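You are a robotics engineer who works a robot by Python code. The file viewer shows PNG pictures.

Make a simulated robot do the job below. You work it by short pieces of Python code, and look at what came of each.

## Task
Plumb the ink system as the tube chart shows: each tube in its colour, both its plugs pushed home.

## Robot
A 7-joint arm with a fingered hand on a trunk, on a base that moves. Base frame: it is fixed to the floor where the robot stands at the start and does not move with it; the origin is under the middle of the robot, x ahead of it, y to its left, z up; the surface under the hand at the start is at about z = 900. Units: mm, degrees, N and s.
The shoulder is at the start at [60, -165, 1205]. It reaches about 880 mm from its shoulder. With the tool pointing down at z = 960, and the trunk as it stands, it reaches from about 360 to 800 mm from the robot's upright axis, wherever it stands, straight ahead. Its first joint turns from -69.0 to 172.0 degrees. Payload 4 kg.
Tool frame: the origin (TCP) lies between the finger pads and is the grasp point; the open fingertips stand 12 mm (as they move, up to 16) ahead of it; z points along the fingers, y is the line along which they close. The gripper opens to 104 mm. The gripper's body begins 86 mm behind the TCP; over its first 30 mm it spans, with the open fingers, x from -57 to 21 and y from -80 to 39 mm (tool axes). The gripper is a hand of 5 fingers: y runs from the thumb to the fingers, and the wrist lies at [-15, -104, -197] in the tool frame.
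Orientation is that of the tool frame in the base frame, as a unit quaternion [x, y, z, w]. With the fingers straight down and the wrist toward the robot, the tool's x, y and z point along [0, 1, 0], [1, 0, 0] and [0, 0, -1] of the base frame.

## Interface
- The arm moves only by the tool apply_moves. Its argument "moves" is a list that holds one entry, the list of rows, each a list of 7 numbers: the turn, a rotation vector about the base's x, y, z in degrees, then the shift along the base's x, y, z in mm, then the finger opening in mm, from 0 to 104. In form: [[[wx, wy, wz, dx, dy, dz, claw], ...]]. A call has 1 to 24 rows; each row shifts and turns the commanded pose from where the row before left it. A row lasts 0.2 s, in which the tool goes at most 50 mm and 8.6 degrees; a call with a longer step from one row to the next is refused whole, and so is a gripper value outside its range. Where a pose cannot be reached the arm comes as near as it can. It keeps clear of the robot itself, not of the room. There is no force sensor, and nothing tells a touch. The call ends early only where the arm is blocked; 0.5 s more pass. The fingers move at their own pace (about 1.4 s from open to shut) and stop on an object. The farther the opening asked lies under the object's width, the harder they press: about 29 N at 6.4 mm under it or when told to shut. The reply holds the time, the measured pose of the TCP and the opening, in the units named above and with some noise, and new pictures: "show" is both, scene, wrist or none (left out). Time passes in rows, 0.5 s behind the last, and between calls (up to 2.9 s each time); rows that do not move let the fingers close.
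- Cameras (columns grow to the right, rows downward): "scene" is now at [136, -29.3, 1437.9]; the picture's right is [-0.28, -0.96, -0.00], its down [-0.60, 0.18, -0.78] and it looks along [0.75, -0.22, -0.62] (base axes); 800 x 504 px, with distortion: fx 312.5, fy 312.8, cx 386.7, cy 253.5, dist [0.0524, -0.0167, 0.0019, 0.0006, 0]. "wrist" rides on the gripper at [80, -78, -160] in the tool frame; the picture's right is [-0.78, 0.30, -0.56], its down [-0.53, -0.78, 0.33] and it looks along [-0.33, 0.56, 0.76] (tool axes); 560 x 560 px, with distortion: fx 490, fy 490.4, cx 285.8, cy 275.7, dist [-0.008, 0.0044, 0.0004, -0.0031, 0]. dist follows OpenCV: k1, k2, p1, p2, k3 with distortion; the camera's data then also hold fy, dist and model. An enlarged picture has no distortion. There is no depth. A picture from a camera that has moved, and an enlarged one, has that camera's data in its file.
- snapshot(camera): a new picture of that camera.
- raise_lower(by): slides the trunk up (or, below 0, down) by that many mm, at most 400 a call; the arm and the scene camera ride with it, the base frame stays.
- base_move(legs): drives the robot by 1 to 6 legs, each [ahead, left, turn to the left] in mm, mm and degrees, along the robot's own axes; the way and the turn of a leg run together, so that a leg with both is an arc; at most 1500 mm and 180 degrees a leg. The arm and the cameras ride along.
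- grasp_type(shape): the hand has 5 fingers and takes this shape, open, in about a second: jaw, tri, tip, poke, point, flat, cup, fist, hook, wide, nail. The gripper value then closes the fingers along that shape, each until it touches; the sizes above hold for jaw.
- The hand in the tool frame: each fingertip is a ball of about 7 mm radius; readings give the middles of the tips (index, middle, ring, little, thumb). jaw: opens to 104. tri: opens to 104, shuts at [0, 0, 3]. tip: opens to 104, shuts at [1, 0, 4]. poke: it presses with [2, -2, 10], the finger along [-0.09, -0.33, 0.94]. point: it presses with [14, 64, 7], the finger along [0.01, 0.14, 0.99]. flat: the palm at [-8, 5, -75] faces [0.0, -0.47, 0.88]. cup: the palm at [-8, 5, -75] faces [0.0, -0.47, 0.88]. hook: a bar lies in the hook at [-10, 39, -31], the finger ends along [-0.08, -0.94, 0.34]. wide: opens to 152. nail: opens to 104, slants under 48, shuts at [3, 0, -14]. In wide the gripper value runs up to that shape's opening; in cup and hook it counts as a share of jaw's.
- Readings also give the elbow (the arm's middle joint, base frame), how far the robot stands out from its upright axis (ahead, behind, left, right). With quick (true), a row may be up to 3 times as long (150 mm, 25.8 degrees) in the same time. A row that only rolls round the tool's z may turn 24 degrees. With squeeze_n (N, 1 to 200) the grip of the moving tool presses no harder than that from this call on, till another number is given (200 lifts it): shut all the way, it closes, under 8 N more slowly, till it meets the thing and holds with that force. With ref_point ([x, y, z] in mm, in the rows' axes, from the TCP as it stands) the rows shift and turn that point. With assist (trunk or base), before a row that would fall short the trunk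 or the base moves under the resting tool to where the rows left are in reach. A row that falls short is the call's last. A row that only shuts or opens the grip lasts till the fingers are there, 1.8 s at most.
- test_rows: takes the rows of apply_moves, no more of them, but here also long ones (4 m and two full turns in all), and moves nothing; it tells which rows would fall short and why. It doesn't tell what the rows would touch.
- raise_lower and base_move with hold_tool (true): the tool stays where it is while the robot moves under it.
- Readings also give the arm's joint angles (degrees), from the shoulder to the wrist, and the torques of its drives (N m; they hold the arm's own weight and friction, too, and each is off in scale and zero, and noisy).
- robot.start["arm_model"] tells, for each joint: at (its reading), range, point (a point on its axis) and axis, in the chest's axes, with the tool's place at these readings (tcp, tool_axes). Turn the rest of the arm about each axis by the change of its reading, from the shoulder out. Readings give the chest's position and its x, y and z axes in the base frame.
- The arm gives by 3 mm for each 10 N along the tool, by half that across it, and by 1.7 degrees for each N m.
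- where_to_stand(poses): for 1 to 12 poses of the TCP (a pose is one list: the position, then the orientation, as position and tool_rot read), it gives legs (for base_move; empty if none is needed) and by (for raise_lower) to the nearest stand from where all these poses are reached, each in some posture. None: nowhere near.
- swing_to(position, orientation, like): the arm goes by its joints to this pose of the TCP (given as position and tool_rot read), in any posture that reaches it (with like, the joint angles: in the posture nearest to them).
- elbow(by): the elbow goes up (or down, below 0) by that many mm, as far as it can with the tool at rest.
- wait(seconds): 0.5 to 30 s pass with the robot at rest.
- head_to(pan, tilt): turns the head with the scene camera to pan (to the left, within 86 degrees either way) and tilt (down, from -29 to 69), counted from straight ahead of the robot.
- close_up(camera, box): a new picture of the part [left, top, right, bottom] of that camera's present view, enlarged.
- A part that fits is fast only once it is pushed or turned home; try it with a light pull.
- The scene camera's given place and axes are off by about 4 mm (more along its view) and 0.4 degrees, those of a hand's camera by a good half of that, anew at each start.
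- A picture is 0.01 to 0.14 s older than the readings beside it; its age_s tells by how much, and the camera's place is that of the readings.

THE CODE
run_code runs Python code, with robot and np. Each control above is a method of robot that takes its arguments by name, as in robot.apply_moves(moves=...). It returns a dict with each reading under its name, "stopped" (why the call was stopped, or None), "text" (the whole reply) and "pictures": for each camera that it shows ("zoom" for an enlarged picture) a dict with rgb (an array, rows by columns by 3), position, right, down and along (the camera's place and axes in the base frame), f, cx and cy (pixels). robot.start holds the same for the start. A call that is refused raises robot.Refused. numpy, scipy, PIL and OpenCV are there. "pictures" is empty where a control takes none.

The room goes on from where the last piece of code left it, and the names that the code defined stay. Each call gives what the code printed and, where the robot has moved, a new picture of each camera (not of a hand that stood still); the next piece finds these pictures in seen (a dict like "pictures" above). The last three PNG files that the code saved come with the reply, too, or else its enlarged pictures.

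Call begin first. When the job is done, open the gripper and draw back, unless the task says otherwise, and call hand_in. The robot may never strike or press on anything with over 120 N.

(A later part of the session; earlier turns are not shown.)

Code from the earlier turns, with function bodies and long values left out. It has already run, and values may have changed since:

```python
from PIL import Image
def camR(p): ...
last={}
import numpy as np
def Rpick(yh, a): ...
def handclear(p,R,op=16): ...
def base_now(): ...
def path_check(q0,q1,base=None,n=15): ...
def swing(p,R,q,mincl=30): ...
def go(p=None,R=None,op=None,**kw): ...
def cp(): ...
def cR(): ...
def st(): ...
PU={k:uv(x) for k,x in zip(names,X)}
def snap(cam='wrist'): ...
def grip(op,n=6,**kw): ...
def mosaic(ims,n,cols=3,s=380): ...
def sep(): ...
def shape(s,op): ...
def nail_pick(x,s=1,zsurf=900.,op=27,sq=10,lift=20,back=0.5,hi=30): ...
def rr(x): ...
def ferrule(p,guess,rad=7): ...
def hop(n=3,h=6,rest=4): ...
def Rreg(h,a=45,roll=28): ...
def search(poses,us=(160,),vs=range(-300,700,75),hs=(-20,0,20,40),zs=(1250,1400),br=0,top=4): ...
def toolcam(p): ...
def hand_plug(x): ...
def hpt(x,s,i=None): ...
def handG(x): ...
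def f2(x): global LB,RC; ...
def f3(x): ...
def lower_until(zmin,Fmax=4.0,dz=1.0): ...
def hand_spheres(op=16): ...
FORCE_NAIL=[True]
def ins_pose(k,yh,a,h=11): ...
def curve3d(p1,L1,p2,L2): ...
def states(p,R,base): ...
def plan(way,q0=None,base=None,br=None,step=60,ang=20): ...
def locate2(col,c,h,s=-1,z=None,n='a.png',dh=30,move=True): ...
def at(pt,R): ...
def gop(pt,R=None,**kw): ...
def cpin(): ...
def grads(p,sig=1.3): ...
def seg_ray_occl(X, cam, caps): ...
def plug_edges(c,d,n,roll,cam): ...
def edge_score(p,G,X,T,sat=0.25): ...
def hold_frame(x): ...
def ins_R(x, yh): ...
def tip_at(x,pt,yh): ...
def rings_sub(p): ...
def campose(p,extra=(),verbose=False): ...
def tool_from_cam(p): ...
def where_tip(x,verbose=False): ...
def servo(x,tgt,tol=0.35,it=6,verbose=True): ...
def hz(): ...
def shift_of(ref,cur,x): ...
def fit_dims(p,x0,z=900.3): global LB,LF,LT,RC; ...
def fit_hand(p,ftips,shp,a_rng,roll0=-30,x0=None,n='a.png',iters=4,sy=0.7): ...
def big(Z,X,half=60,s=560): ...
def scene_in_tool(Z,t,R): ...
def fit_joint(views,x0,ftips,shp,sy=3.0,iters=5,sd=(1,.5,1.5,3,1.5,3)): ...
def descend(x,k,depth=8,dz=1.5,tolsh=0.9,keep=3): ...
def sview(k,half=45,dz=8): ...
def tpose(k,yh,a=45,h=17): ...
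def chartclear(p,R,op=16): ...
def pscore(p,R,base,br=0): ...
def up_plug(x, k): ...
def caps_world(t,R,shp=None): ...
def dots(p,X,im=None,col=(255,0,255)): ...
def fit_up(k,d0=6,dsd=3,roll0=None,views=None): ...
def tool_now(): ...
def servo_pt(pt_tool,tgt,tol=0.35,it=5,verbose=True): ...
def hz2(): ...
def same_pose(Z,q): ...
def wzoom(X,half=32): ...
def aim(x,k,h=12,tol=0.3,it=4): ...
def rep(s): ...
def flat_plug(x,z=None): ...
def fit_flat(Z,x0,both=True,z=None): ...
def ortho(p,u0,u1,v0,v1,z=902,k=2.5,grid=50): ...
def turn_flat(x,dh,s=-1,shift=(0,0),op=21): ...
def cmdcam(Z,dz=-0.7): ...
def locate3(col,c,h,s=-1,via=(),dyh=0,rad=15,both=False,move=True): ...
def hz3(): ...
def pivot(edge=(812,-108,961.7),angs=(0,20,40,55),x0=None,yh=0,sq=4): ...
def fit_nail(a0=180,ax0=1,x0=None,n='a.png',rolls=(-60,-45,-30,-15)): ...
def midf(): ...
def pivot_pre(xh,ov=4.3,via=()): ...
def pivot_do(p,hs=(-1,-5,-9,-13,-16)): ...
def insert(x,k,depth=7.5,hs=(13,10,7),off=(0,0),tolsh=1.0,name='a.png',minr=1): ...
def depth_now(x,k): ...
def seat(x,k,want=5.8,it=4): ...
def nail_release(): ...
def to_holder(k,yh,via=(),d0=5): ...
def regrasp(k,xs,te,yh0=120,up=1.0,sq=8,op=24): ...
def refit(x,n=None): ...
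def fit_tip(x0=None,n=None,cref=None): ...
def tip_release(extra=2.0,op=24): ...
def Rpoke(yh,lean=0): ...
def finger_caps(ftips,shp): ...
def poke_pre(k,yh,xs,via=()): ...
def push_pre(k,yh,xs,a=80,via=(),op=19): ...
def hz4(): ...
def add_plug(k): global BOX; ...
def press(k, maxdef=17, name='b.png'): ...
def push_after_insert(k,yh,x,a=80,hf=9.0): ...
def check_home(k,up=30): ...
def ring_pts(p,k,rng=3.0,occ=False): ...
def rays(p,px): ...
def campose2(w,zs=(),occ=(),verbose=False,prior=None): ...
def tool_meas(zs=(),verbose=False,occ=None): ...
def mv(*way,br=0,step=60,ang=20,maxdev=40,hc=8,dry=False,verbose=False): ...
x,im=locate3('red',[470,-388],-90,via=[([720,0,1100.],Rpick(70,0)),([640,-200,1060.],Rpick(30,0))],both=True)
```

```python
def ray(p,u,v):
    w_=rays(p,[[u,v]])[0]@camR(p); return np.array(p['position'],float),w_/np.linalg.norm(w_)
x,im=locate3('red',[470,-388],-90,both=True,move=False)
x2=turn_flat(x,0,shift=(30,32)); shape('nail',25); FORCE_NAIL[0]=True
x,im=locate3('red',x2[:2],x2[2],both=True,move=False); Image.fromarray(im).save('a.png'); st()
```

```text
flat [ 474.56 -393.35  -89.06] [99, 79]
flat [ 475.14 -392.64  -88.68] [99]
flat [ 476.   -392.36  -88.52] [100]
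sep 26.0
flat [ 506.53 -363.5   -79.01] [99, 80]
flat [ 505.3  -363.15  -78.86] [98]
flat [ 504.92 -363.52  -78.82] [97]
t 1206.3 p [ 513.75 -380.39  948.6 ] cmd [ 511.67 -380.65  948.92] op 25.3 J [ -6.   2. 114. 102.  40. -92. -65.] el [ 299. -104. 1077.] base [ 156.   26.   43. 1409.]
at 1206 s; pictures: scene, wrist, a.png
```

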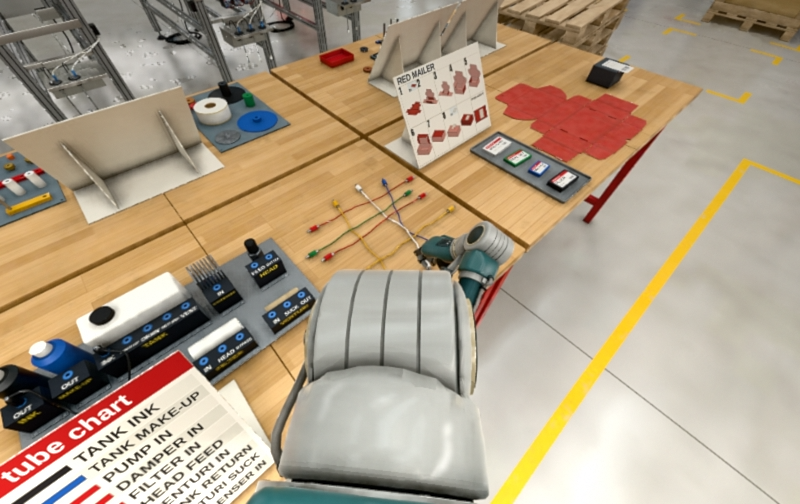

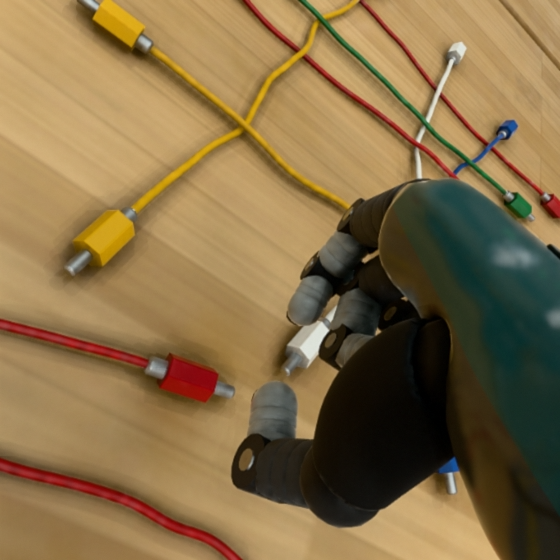

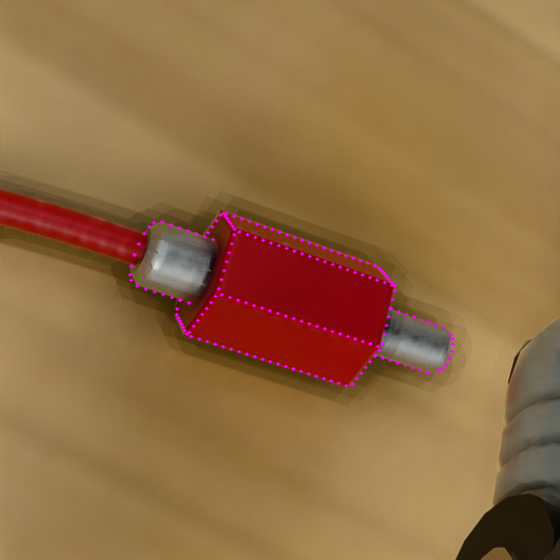

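```python
x,im=locate3('red',x[:2],x[2],move=False)
ok=nail_pick(x,s=-1,back=0.5,lift=60,sq=5,op=25); assert ok
xh,im0=fit_nail(n=None)
xh,pp,ims=pivot_pre(xh,ov=5.3,via=[([560,-350,1000.],Rpick(5,0)),([670,-270,1010.],Rpick(10,0)),([770,-170,1010.],Rpick(0,0))])
ims=[im0]+ims+pivot_do(pp,(-1,-5,-9)); mosaic(ims,'a.png')
```

```text
flat [ 506.32 -362.64  -78.9 ] [98]
flat [ 506.16 -362.4   -78.73] [99]
flat [ 505.62 -362.21  -78.75] [99]
nail F 4.1 sep 25.1 -> 25.0 [[2.7, 11.6, -14.7], [3.2, -13.4, -15.3]]
nail fit [  1.48   0.53 -10.86 184.71  -0.77 -42.72] [(56, 185), (56, 185), (56, 180), (53, 181), (53, 181), (49, 181)] lat -4.2 ax 1.1 sep 25.0
plan n 10 cost 123 dev 4 clear 35 minjm 13 qend [ -3.  22.  45.  98.  16. -73.   4.]
nail fit [  1.44   0.23 -10.89 186.55   0.83 -43.28] [(70, 187), (70, 187), (70, 187), (70, 186), (67, 183), (60, 184)] lat -3.9 ax 1.3 sep 24.3
 bias [-1.09  0.82 -1.11] [0.07 0.48 0.25] 3
 D 12.4
-1 24.3; -5 24.3; -9 24.3;
at 1238 s; pictures: scene, wrist, a.png
```

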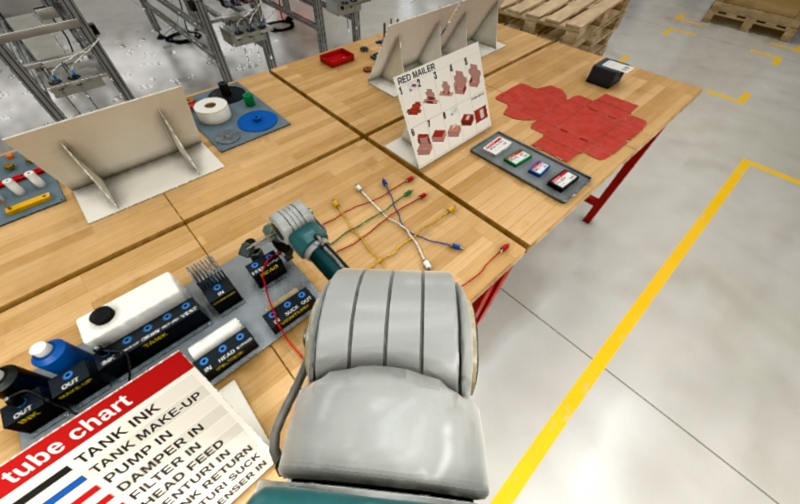

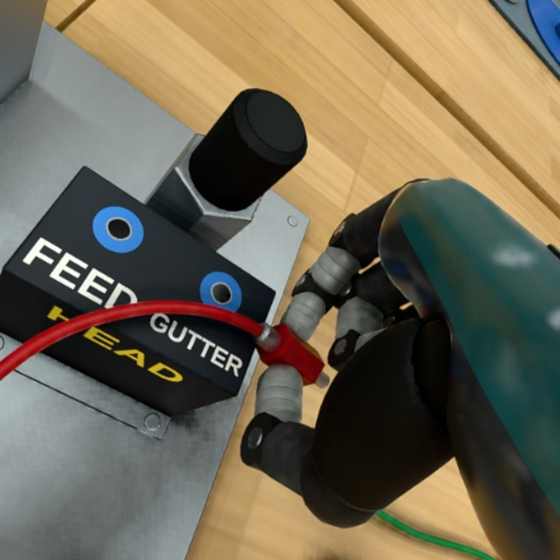

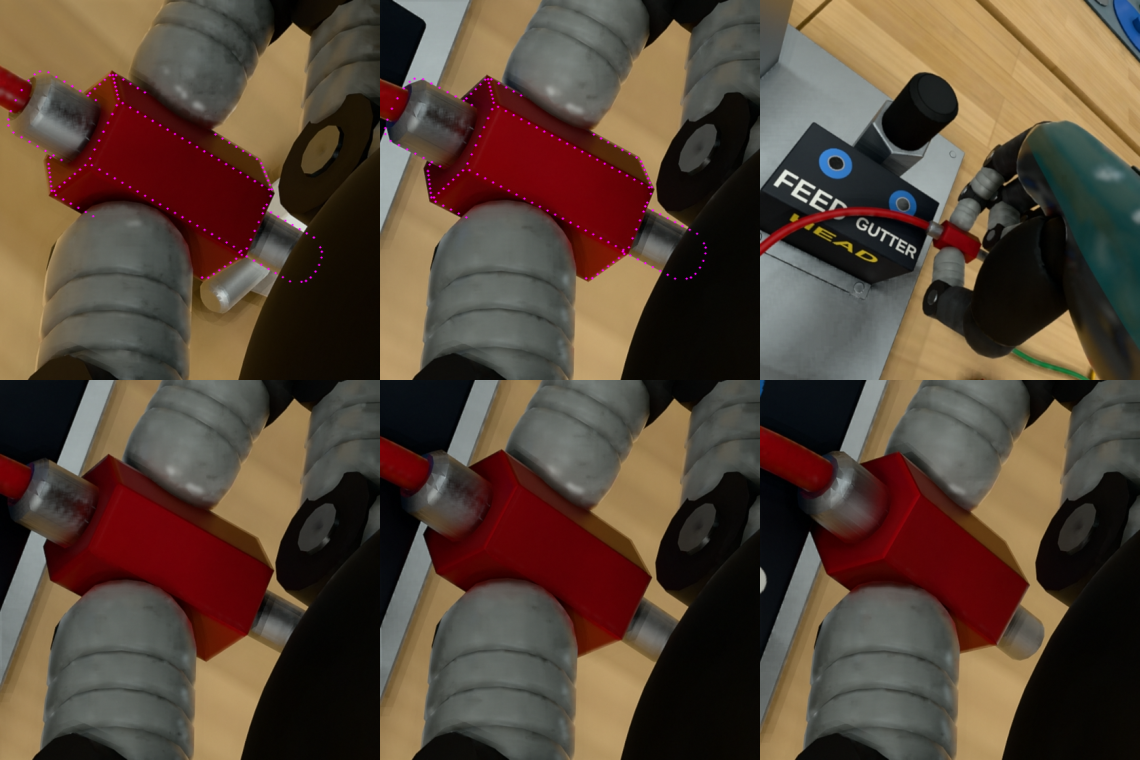

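```python
ims=[]
for h in (-12,-14.5,-17):
    go(pp+[0,0,h],step=1.3); xh,im=fit_nail((130,165),1.5,n=None); ims.append(im)
    if xh[3]<139: break
mosaic(ims,'a.png')
```

```text
nail fit [  0.78  -0.37 -12.01 148.74   0.91 -40.94] [(59, 149), (58, 148), (56, 149), (55, 149), (53, 148), (44, 152)] lat -0.8 ax 3.6 sep 23.1
nail fit [  0.67  -0.55 -12.91 141.9    2.31 -37.14] [(61, 142), (61, 142), (61, 142), (60, 142), (59, 142), (44, 141)] lat 0.4 ax 2.8 sep 23.6
nail fit [  0.38  -0.6  -13.48 137.48   2.49 -34.88] [(51, 137), (50, 138), (46, 137), (45, 137), (45, 136), (45, 137)] lat 1.2 ax 2.6 sep 23.6
at 1241 s; pictures: scene, wrist, a.png
```

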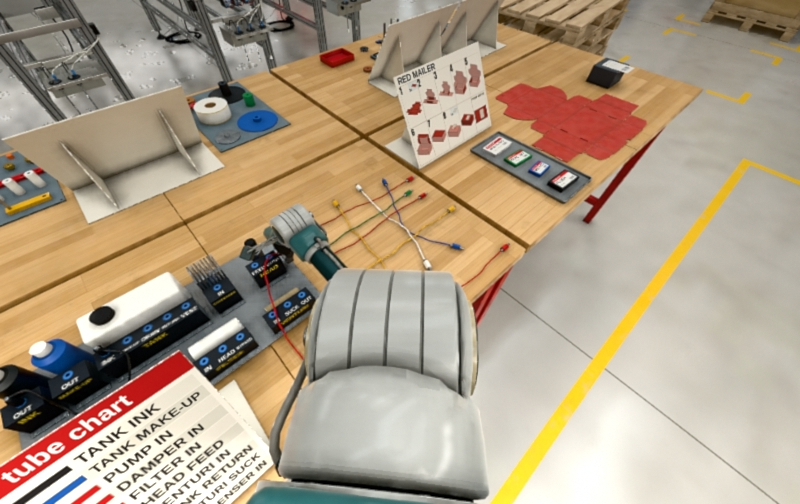

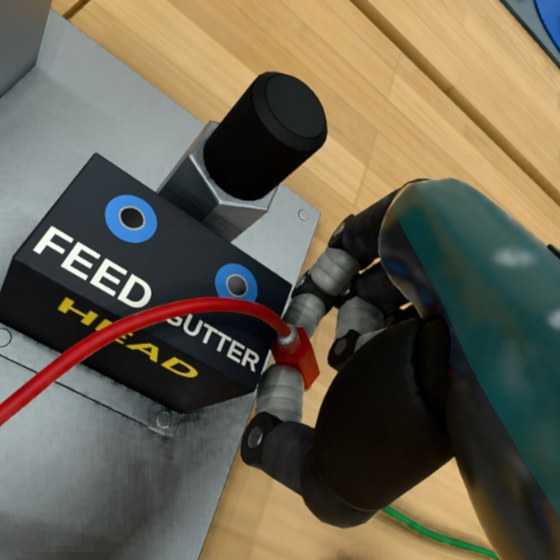

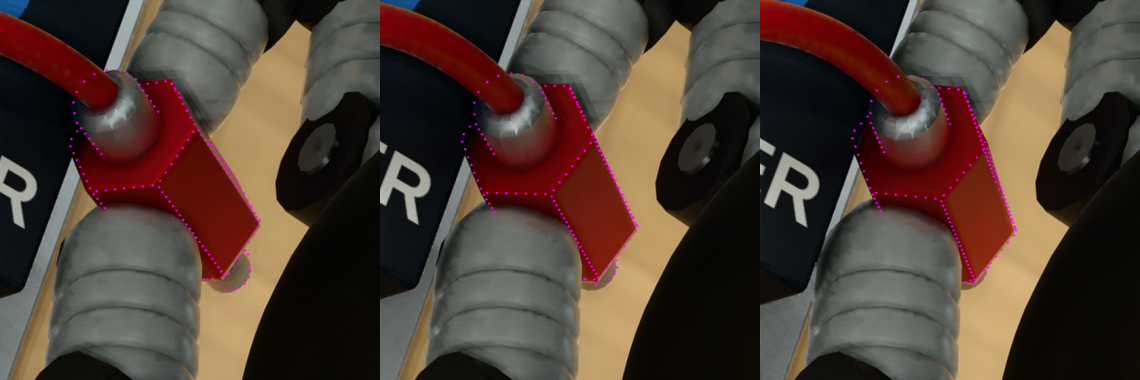

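```python
def pivot_off():
    go(cp()+[0,-7,1],step=2); grip(0,3,squeeze_n=7); go(cp()+[0,-4,50],step=10); return fit_nail((125,155),2,n=None)
def nail_hover(xh,k,yh=0,via=()):
    p,R=tip_at(xh,PU[k]+[0,0,14],yh); print(' score',round(pscore(p,R,base_now())),'clear',handclear(p-[0,0,21],R,11).min().round())
    mv(*via,(p+[25,-20,60],R),(p+[0,0,25],R)); go(p,R,step=8); xh,im=fit_nail(x0=xh,n=None)
    p,R=tip_at(xh,PU[k]+[0,0,14],yh); go(p,R,step=8); return xh,im
xh,im0=pivot_off(); xh,im=nail_hover(xh,'F_BYP',via=[([750,-80,1030.],Rpick(0,0))]); mosaic([im0,im],'a.png',cols=2,s=450); st()
```

```text
nail fit [ -0.19   0.13 -10.3  145.24  -2.06 -36.89] [(49, 145), (49, 145), (49, 144), (49, 144), (48, 146), (27, 144)] lat -1.9 ax 5.3 sep 22.8
 score 30 clear 3.0
plan n 6 cost 38 dev 4 clear 34 minjm 27 qend [-26.  11.  31. 109.  65. -38.  16.]
nail fit [ -0.1   -0.08 -11.24 147.54  -2.49 -38.43] [(57, 148), (57, 148), (56, 148)] lat -1.0 ax 5.0 sep 22.4
t 1253.8 p [682.22  74.5  969.8 ] cmd [681.95  75.96 968.68] op 8.1 J [-28.  14.  26. 104.  75. -29.   9.] el [ 277. -210. 1114.] base [ 157.   27.   43. 1410.]
at 1254 s; pictures: scene, wrist, a.png
```

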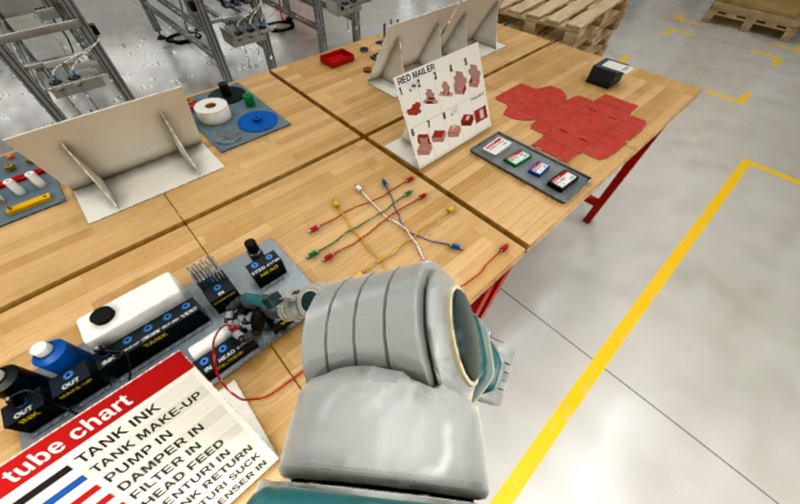

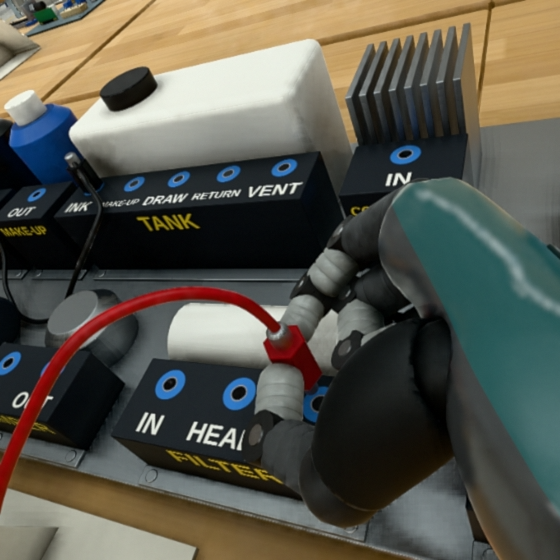

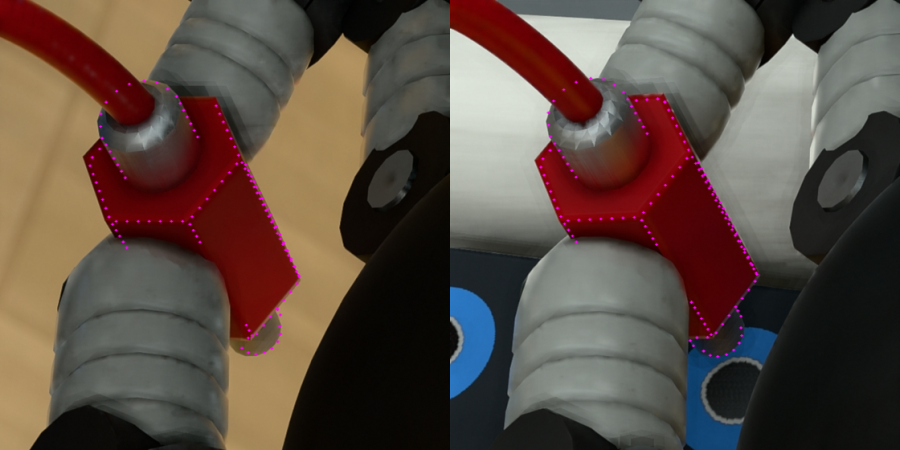

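```python
LF=8.2
xh,im=fit_nail(x0=xh,n=None); p,R=tip_at(xh,PU['F_BYP']+[0,0,14],0); print(handclear(p-[0,0,21],R,11).round()); go(p,R,step=5)
ok=insert(xh,'F_BYP',depth=8); print(ok); xh2,dp,im=depth_now(xh,'F_BYP'); Image.fromarray(im).save('b.png')
```

```text
nail fit [  0.26  -0.07 -11.58 148.21  -3.12 -38.22] [(59, 148), (56, 148), (54, 147)] lat -0.9 ax 4.5 sep 22.4
[ 13.  14.  27.  49.  12.  11.  27.  30.  10.  11.   3.  13.  18.   6.
  20.   5.  18.  37.  61. 112. 138.]
 bias [-1.09 -1.64 -0.92] sd [0.38 0.35 0.24] n 8.9 tilt [-0.14 -0.16]
  h 2 [-0.05 -0.35  1.66] 8.7 shift [0. 0.] F [0. 0. 0.] 22.2
  h 0 [-0.07 -0.07 -0.41] 8.6 shift [0.1 0. ] F [1.  1.7 0.1] 22.2
  h -2 [ 0.31 -0.32 -1.37] 8.8 shift [-0.3 -0.1] F [0.1 0.1 4.1] 22.2
  h -4 [ 0.8   0.38 -2.44] 8.5 shift [-0.7 -0.6] F [ 0.2 -1.1  5.7] 22.2
  h -6.0 [ 0.74  0.33 -3.03] 8.5 shift [-0.7 -0.6] F [3.7 2.4 6. ] 22.2
  h -8 [ 2.19  0.77 -5.09] 8.4 shift [-1.2 -1.9] F [5.2 2.8 5.7] 22.2
True
nail fit [  1.22  -0.3  -11.68 151.97  -6.5  -31.81] [(51, 152), (44, 150), (43, 151)] lat -1.1 ax 3.6 sep 22.2
  tip [ 0.58 -0.29 -4.14] tilt [-3.35 -4.46] 8.3
at 1261 s; pictures: scene, wrist, a.png, b.png
```

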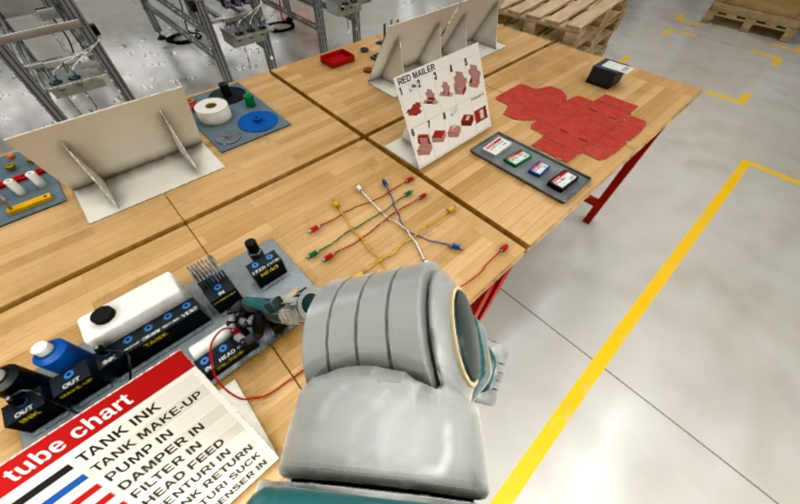

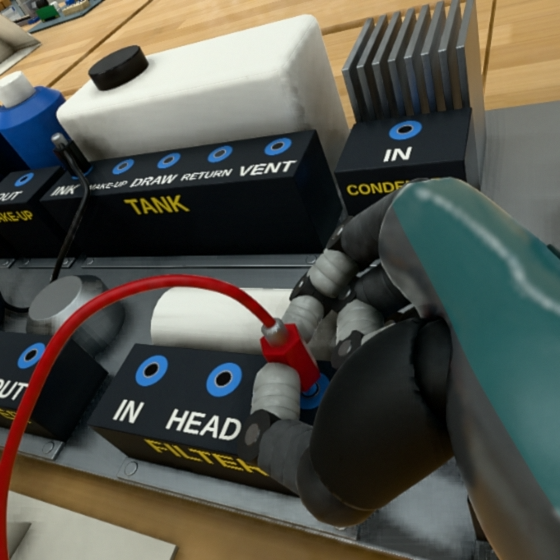

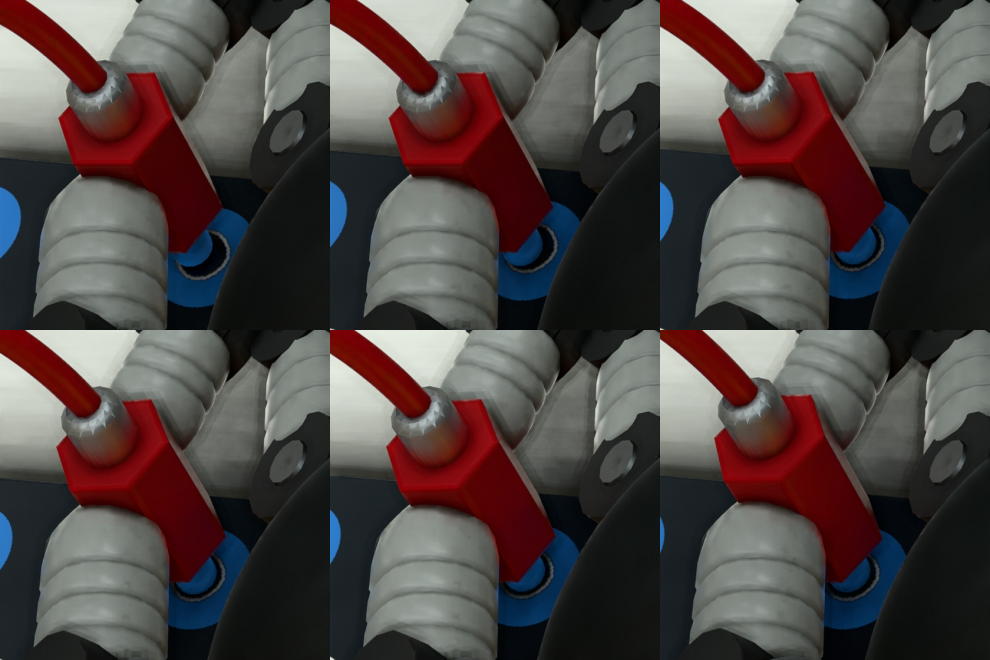

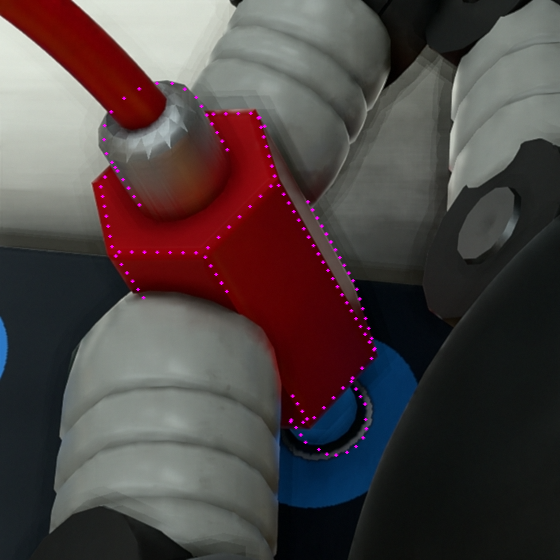

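```python
def seat(x,k,want=5.3,it=4):
    for i in range(it+1):
        x,im=(fit_nail(x0=x,n=None) if last['shape']=='nail' else fit_tip(x)); t,Rm,n,q=tool_meas(occ=(k,)); tip,d=hold_frame(x); e=t+Rm@tip-PU[k]; dw=Rm@d; print('  tip',e,'tilt',np.degrees(dw[:2]),n)
        if -e[2]>want or i==it: break
        go(cp()+[*np.clip(dw[:2]*20,-2,2),-0.3 if np.linalg.norm(dw[:2])>0.05 else -1.2])
    return x,-e[2],im
xh,dp,im=seat(xh2,'F_BYP',it=3); Image.fromarray(im).save('a.png')
```

```text
nail fit [  1.19  -0.2  -11.59 151.34  -5.27 -32.4 ] [(50, 151), (50, 151), (48, 151)] lat -1.1 ax 3.7 sep 22.2
  tip [ 1.17  0.   -4.24] tilt [-2.13 -3.82] 8.4
nail fit [  1.17  -0.25 -11.65 150.39  -5.41 -32.29] [(52, 150), (50, 150), (46, 152)] lat -1.0 ax 3.7 sep 22.2
  tip [ 1.04 -0.01 -4.32] tilt [-2.31 -2.68] 8.4
nail fit [  1.15  -0.37 -11.62 149.53  -5.81 -31.73] [(52, 150), (51, 149), (47, 150)] lat -1.0 ax 3.8 sep 22.2
  tip [ 0.52 -0.22 -4.21] tilt [-2.74 -1.79] 8.8
nail fit [  1.08  -0.17 -11.43 149.32  -4.66 -32.07] [(53, 149), (52, 150), (52, 150)] lat -1.1 ax 3.9 sep 22.2
  tip [ 1.01  0.04 -4.54] tilt [-1.47 -1.59] 8.7
at 1262 s; pictures: scene, wrist, a.png
```

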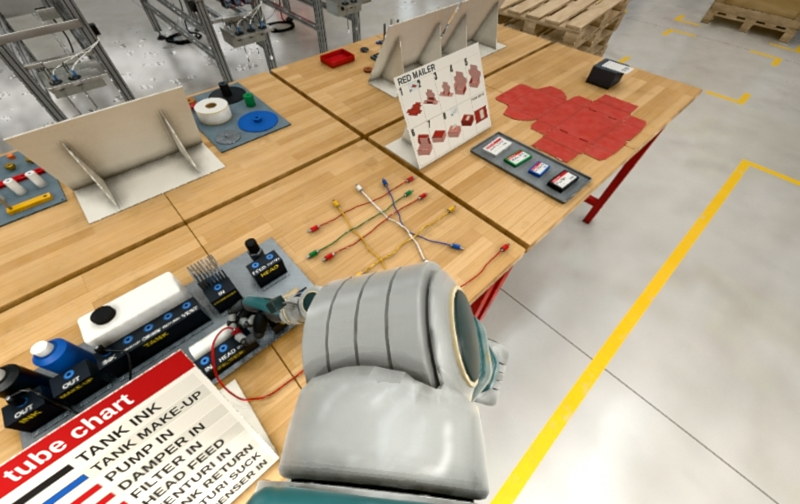

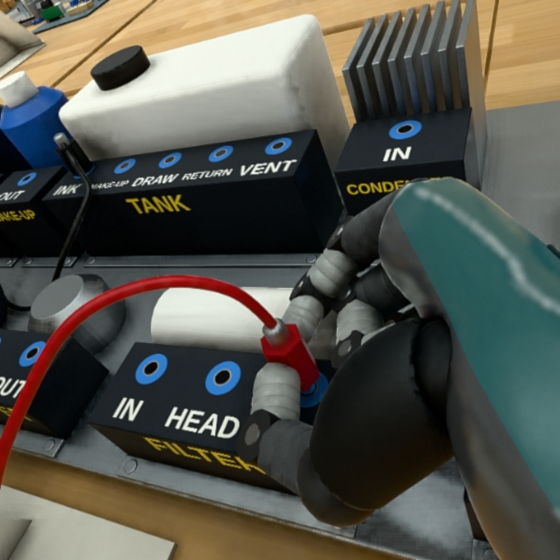

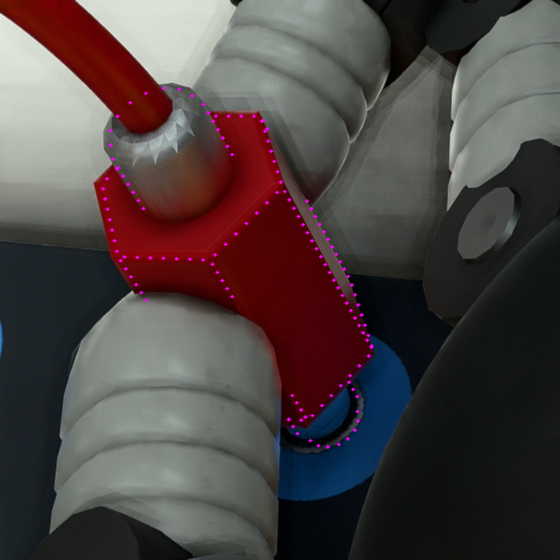

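```python
def seat(x,k,want=5.0,it=5):
    ax0=None
    for i in range(it+1):
        x,im=(fit_nail(x0=x,n=None) if last['shape']=='nail' else fit_tip(x)); t,Rm,n,q=tool_meas(occ=(k,)); tip,d=hold_frame(x); e=t+Rm@tip-PU[k]; dw=Rm@d
        r_=t+Rm@tip-q['position']; r_/=np.linalg.norm(r_); s=-(e[:2]@r_[:2])/(r_[:2]@r_[:2]); dp=-(e[2]+np.clip(s,-3,3)*r_[2]); ax=np.array(x[:3])@d
        ax0=np.array(x[:3]) if ax0 is None else ax0; slip=(ax0-x[:3])@d
        print('  tip',e,'depth %.1f'%dp,'tilt',np.degrees(dw[:2]),'slip %.1f'%slip,'defl %.1f'%(t-cp())[2],n)
        if dp>want or i==it or slip>3: break
        go(cp()+[*np.clip(dw[:2]*15,-1.5,1.5),-1.5])
    return x,dp,im
xh,dp,im=seat(xh,'F_BYP',it=4); Image.fromarray(im).save('a.png')
```

```text
nail fit [  1.3   -0.29 -11.52 150.26  -4.67 -33.19] [(49, 150), (46, 148), (45, 150)] lat -1.2 ax 3.7 sep 22.2
  tip [ 0.9  -0.29 -4.31] depth 3.7 tilt [-1.47 -2.53] slip 0.0 defl 2.7 8.6
nail fit [  2.1    0.   -11.79 144.36  -3.06 -32.12] [(47, 144), (45, 146), (43, 146)] lat -1.0 ax 3.0 sep 22.2
  tip [ 2.02  0.63 -5.64] depth 3.2 tilt [0.01 3.54] slip 0.8 defl 2.1 8.5
nail fit [  2.78  -0.88 -13.06 145.4   -5.11 -32.55] [(54, 145), (48, 144), (48, 144)] lat -0.5 ax 1.8 sep 23.9
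  tip [ 0.23 -0.38 -5.41] depth 5.6 tilt [-1.95  2.45] slip 2.0 defl 2.6 8.6
at 1264 s; pictures: scene, wrist, a.png
```

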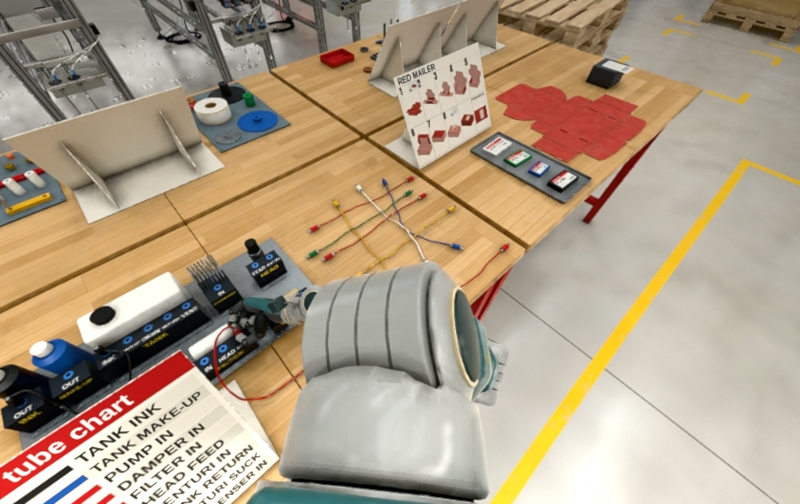

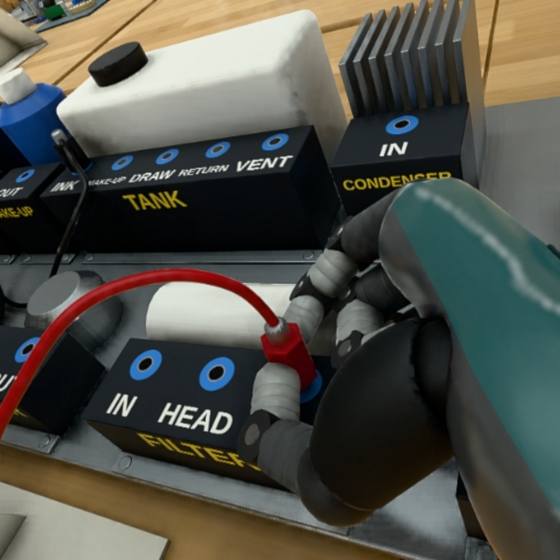

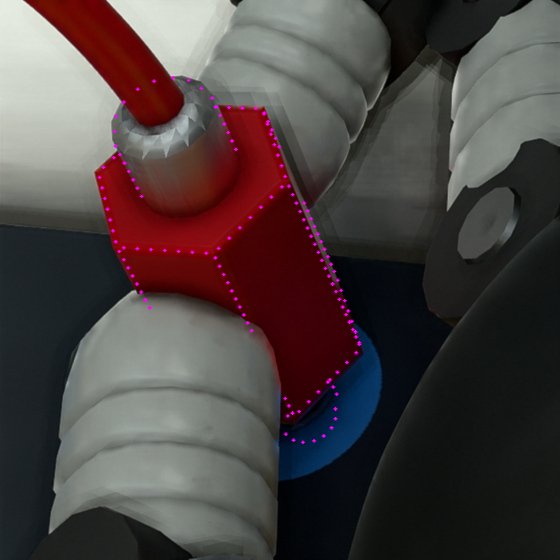

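```python
nail_release(); xs,te,im=fit_up('F_BYP',d0=5)
mv(([640,-60,1060.],Rpick(40,0)),([540,-60,1040.],Rpick(130,0))); st()
Image.fromarray(ortho(snap(),400,680,-200,160)).save('b.png'); Image.fromarray(im).save('a.png')
```

```text
standing F_BYP [ 0.04  0.3   4.76 -2.41  3.21 31.46] [17, 16, 13, 12] rings 9.8 tool err [-1.31 -0.41 -1.51]
plan n 9 cost 78 dev 2 clear 55 minjm 14 qend [-44.  45.  38. 120.  93. -91. -86.]
t 1279.2 p [ 540.32  -59.71 1039.4 ] cmd [ 540.  -60. 1040.] op 24.7 J [-44.  44.  38. 121.  92. -92. -86.] el [ 369. -331. 1229.] base [ 158.   26.   43. 1411.]
at 1279 s; pictures: scene, wrist, b.png, a.png
```

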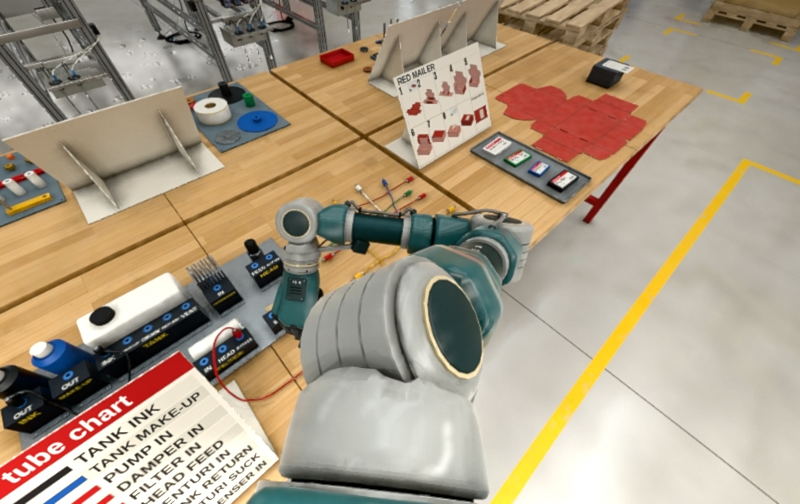

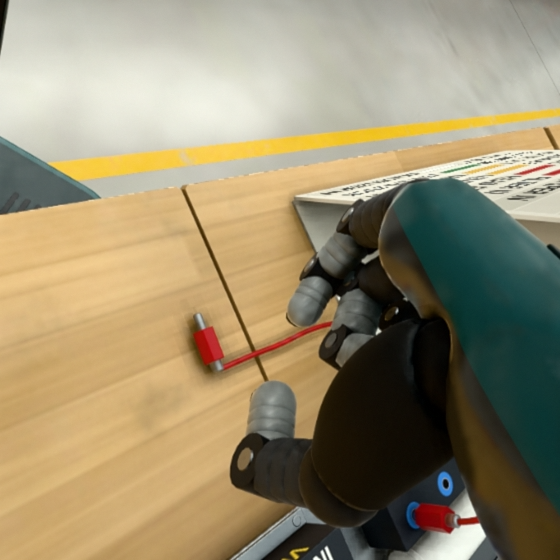

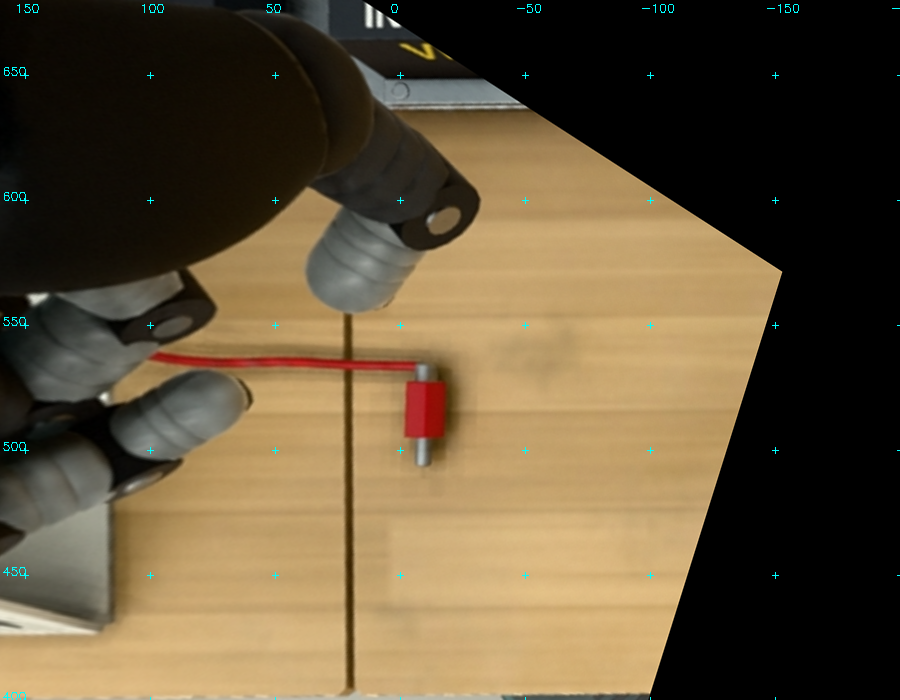

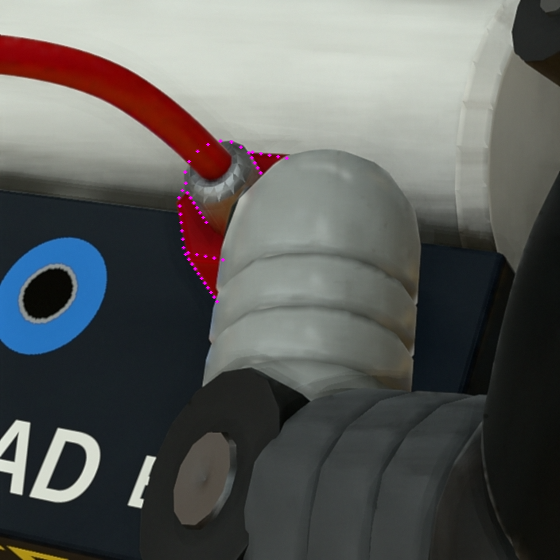

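```python
x,im=locate3('red',[516,-9],180,s=1,both=True)
x2=turn_flat(x,80,s=1); shape('nail',25); FORCE_NAIL[0]=True
x,im=locate3('red',x2[:2],x2[2],both=True,via=[([540,-60,1000.],Rpick(130,0)),([560,-70,1000.],Rpick(40,0))]); Image.fromarray(im).save('a.png'); st()
```

```text
plan n 2 cost 23 dev 2 clear 70 minjm 19 qend [-37.  21.  32. 125.  66. -78. -60.]
flat [519.73 -11.89 177.37] [97, 72]
flat [519.33 -12.04 177.46] [101]
flat [518.95 -10.72 177.42] [95]
sep 26.6
plan n 10 cost 281 dev 3 clear 54 minjm 4 qend [-46.  10.  15. 140. -13. -74.  57.]
flat [536.56 -28.5  -96.21] [98, 78]
flat [536.19 -29.24 -96.34] [98]
flat [536.07 -29.49 -96.36] [95]
t 1315.6 p [536.04 -51.61 948.9 ] cmd [535.68 -51.78 948.92] op 24.7 J [-46.  11.  12. 135. -16. -70.  62.] el [ 196. -255. 1168.] base [ 156.   28.   43. 1410.]
at 1316 s; pictures: scene, wrist, a.png
```

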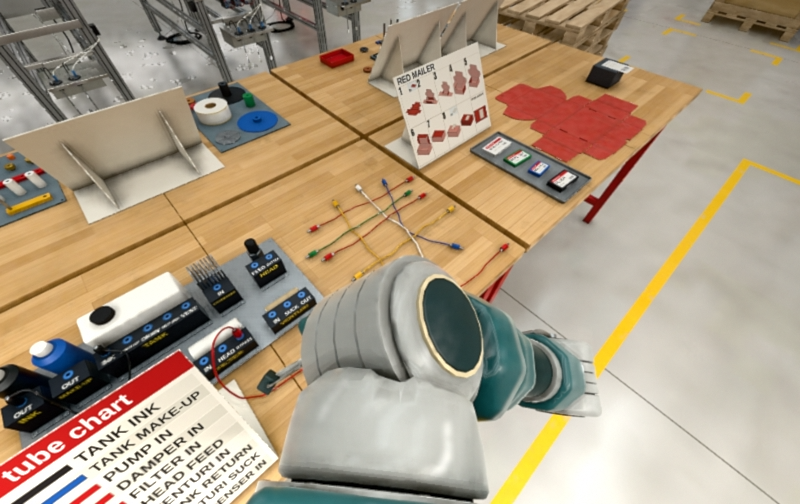

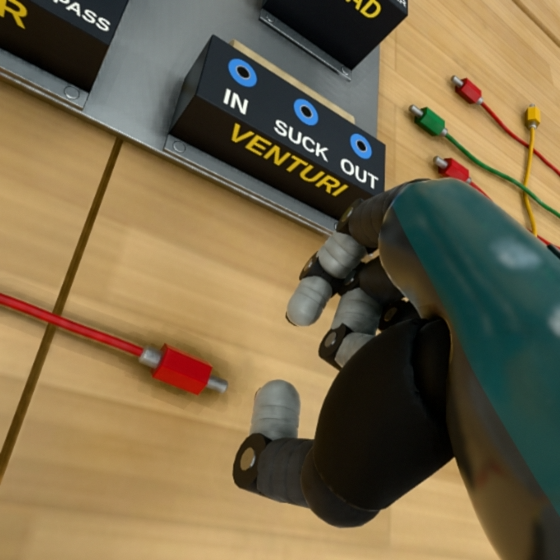

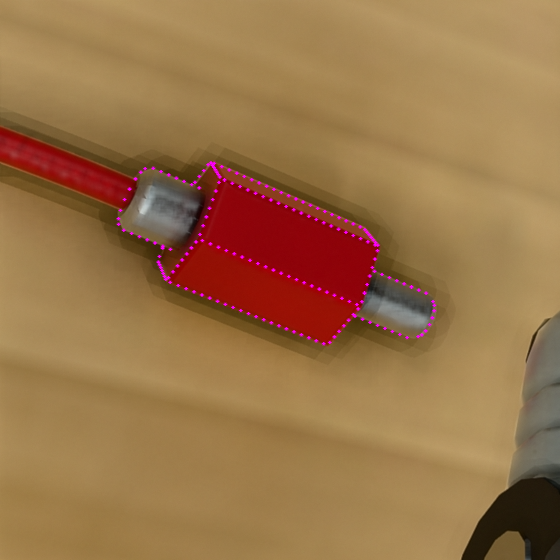

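```python
def pick_pivot(x,via=(),target=138,name='a.png',lift=60):
    ok=nail_pick(x,s=-1,back=0.5,lift=lift,sq=5,op=25); assert ok,'pick failed'
    xh,im0=fit_nail(n=None); ax=(hand_plug(xh)[0]-midf())@hand_plug(xh)[1]
    if not -3<ax<4.5: Image.fromarray(im0).save(name); raise RuntimeError('off centre')
    return pivot_all(xh,via,target,name,[im0])
def pivot_all(xh,via=(),target=138,name='a.png',ims0=()):
    xh,pp,ims=pivot_pre(xh,ov=5.0,via=via); ims=list(ims0)+ims; pivot_do(pp,(-1,-5)); print()
    for h in (-9,-12,-14.5,-17):
        go(pp+[0,0,h],step=1.3); xh,im=fit_nail((128,172),1.5,n=None); ims.append(im)
        if xh[3]<target or (h==-9 and xh[3]>168) or sep()<21: break
    xh,im=pivot_off(); ims.append(im); mosaic(ims[:3]+ims[3:][-3:],name); return xh
xh=pick_pivot(x,via=[([580,-90,1010.],Rpick(0,0)),([720,-140,1020.],Rpick(0,0))])
assert xh[3]<153
xh,im=nail_hover(xh,'V_OUT'); Image.fromarray(im).save('b.png'); st()
```

```text
nail F 2.5 sep 25.1 -> 25.2 [[3.2, 10.8, -12.7], [2.4, -14.4, -14.7]]
nail fit [  2.11  -0.3  -14.91 180.75   2.16 -40.86] [(66, 181), (62, 181), (61, 183), (57, 180), (45, 181), (34, 179)] lat 1.2 ax 0.7 sep 25.2
plan n 7 cost 125 dev 2 clear 36 minjm 5 qend [-26.  49.  27.  98.  31. -59.  38.]
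nail fit [  1.24   0.5  -12.41 184.49  -0.57 -41.02] [(56, 184), (56, 184), (54, 184), (54, 184), (47, 183), (46, 184)] lat -1.9 ax 2.0 sep 24.3
 bias [-0.8   1.01 -0.95] [0.45 0.14 0.32] 3
 D 11.6
-1 23.9; -5 23.9; 
nail fit [  0.58   0.06 -14.15 157.12   4.85 -37.84] [(67, 157), (65, 157), (49, 160), (46, 160), (36, 157), (35, 156)] lat 0.6 ax 3.0 sep 23.0
nail fit [ -0.68   0.29 -13.24 145.25   2.05 -33.4 ] [(57, 145), (57, 145), (56, 145), (56, 145), (55, 145), (54, 144)] lat 0.8 ax 3.4 sep 20.9
nail fit [  0.89  -0.53 -15.08 152.14   1.53 -33.72] [(70, 152), (69, 152), (69, 152), (69, 152), (68, 152), (68, 152)] lat 1.7 ax 2.3 sep 21.4
 score 30 clear 6.0
plan n 5 cost 34 dev 3 clear 42 minjm 34 qend [-26.  11.  55.  94.  93. -61.  -7.]
nail fit [  0.81  -0.54 -14.86 151.57   1.06 -34.66] [(66, 152), (65, 152), (57, 152)] lat 1.6 ax 2.4 sep 21.4
t 1354.2 p [683.72 -80.61 966.6 ] cmd [682.93 -80.63 966.82] op 5.5 J [-25.  10.  55.  90.  93. -60. -11.] el [ 268. -190. 1105.] base [ 156.   27.   43. 1409.]
at 1354 s; pictures: scene, wrist, a.png, b.png
```

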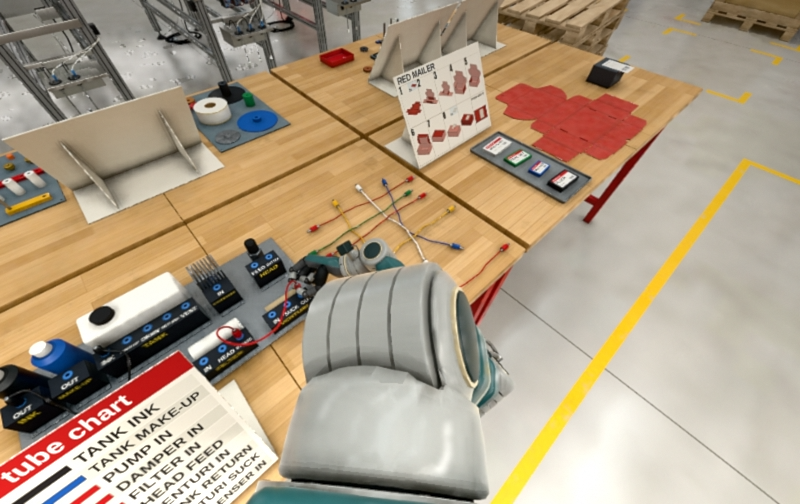

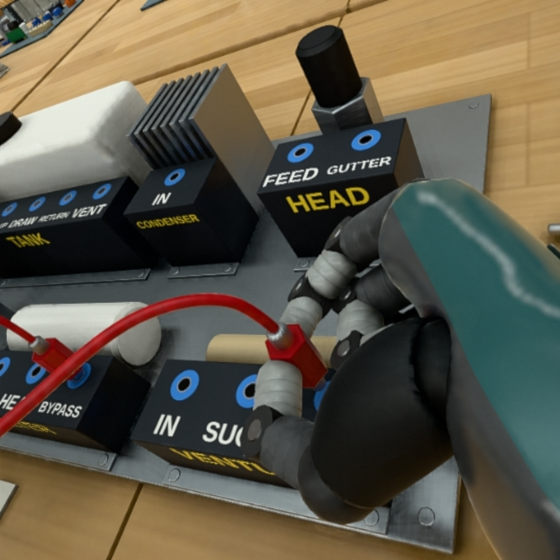

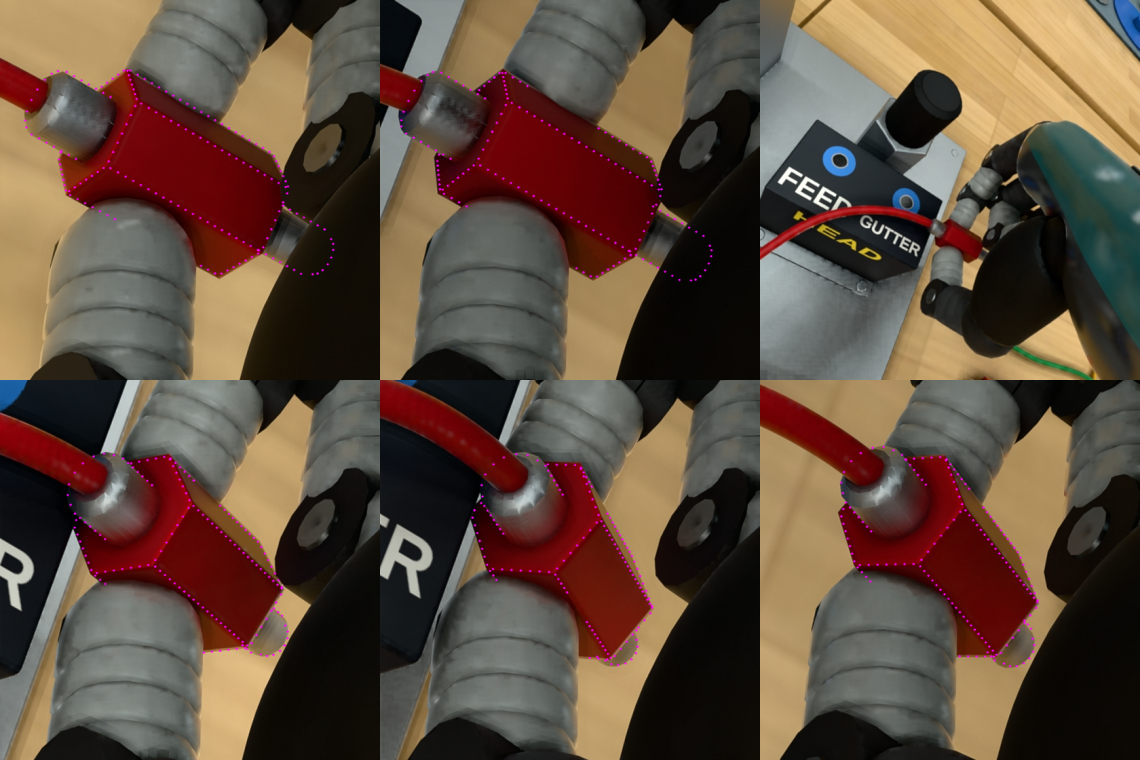

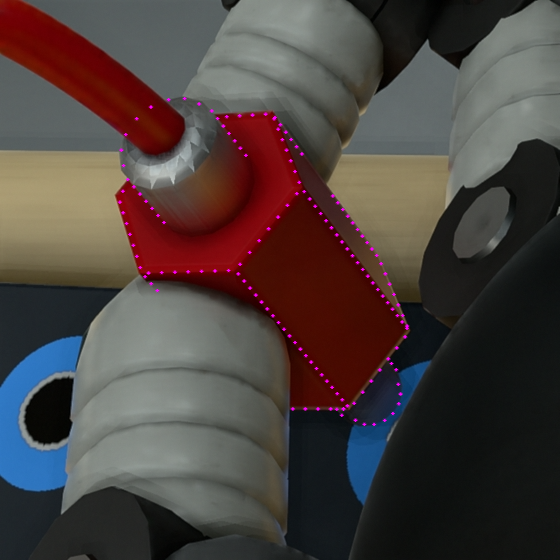

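```python
ok=insert(xh,'V_OUT',depth=7); print(ok)
if ok:
    xh,dp,im=seat(xh,'V_OUT',it=4); Image.fromarray(im).save('b.png')
```

```text
bias [-1.52 -1.16 -1.1 ] sd [0.36 0.92 0.19] n 8.6 tilt [-0.31 -0.03]
  h 2 [ 0.48 -0.93  1.98] 7.9 shift [-0.1  0. ] F [0. 0. 0.] 21.4
  h 0 [ 0.59 -0.29  1.17] 7.9 shift [-0.9 -0.4] F [-1.2 -0.2  3.1] 21.4
  h -2 [0.88 0.09 0.39] 7.7 shift [-1.6 -0.9] F [-0.2 -1.3  3.3] 21.4
False
at 1359 s; pictures: scene, wrist, a.png
```

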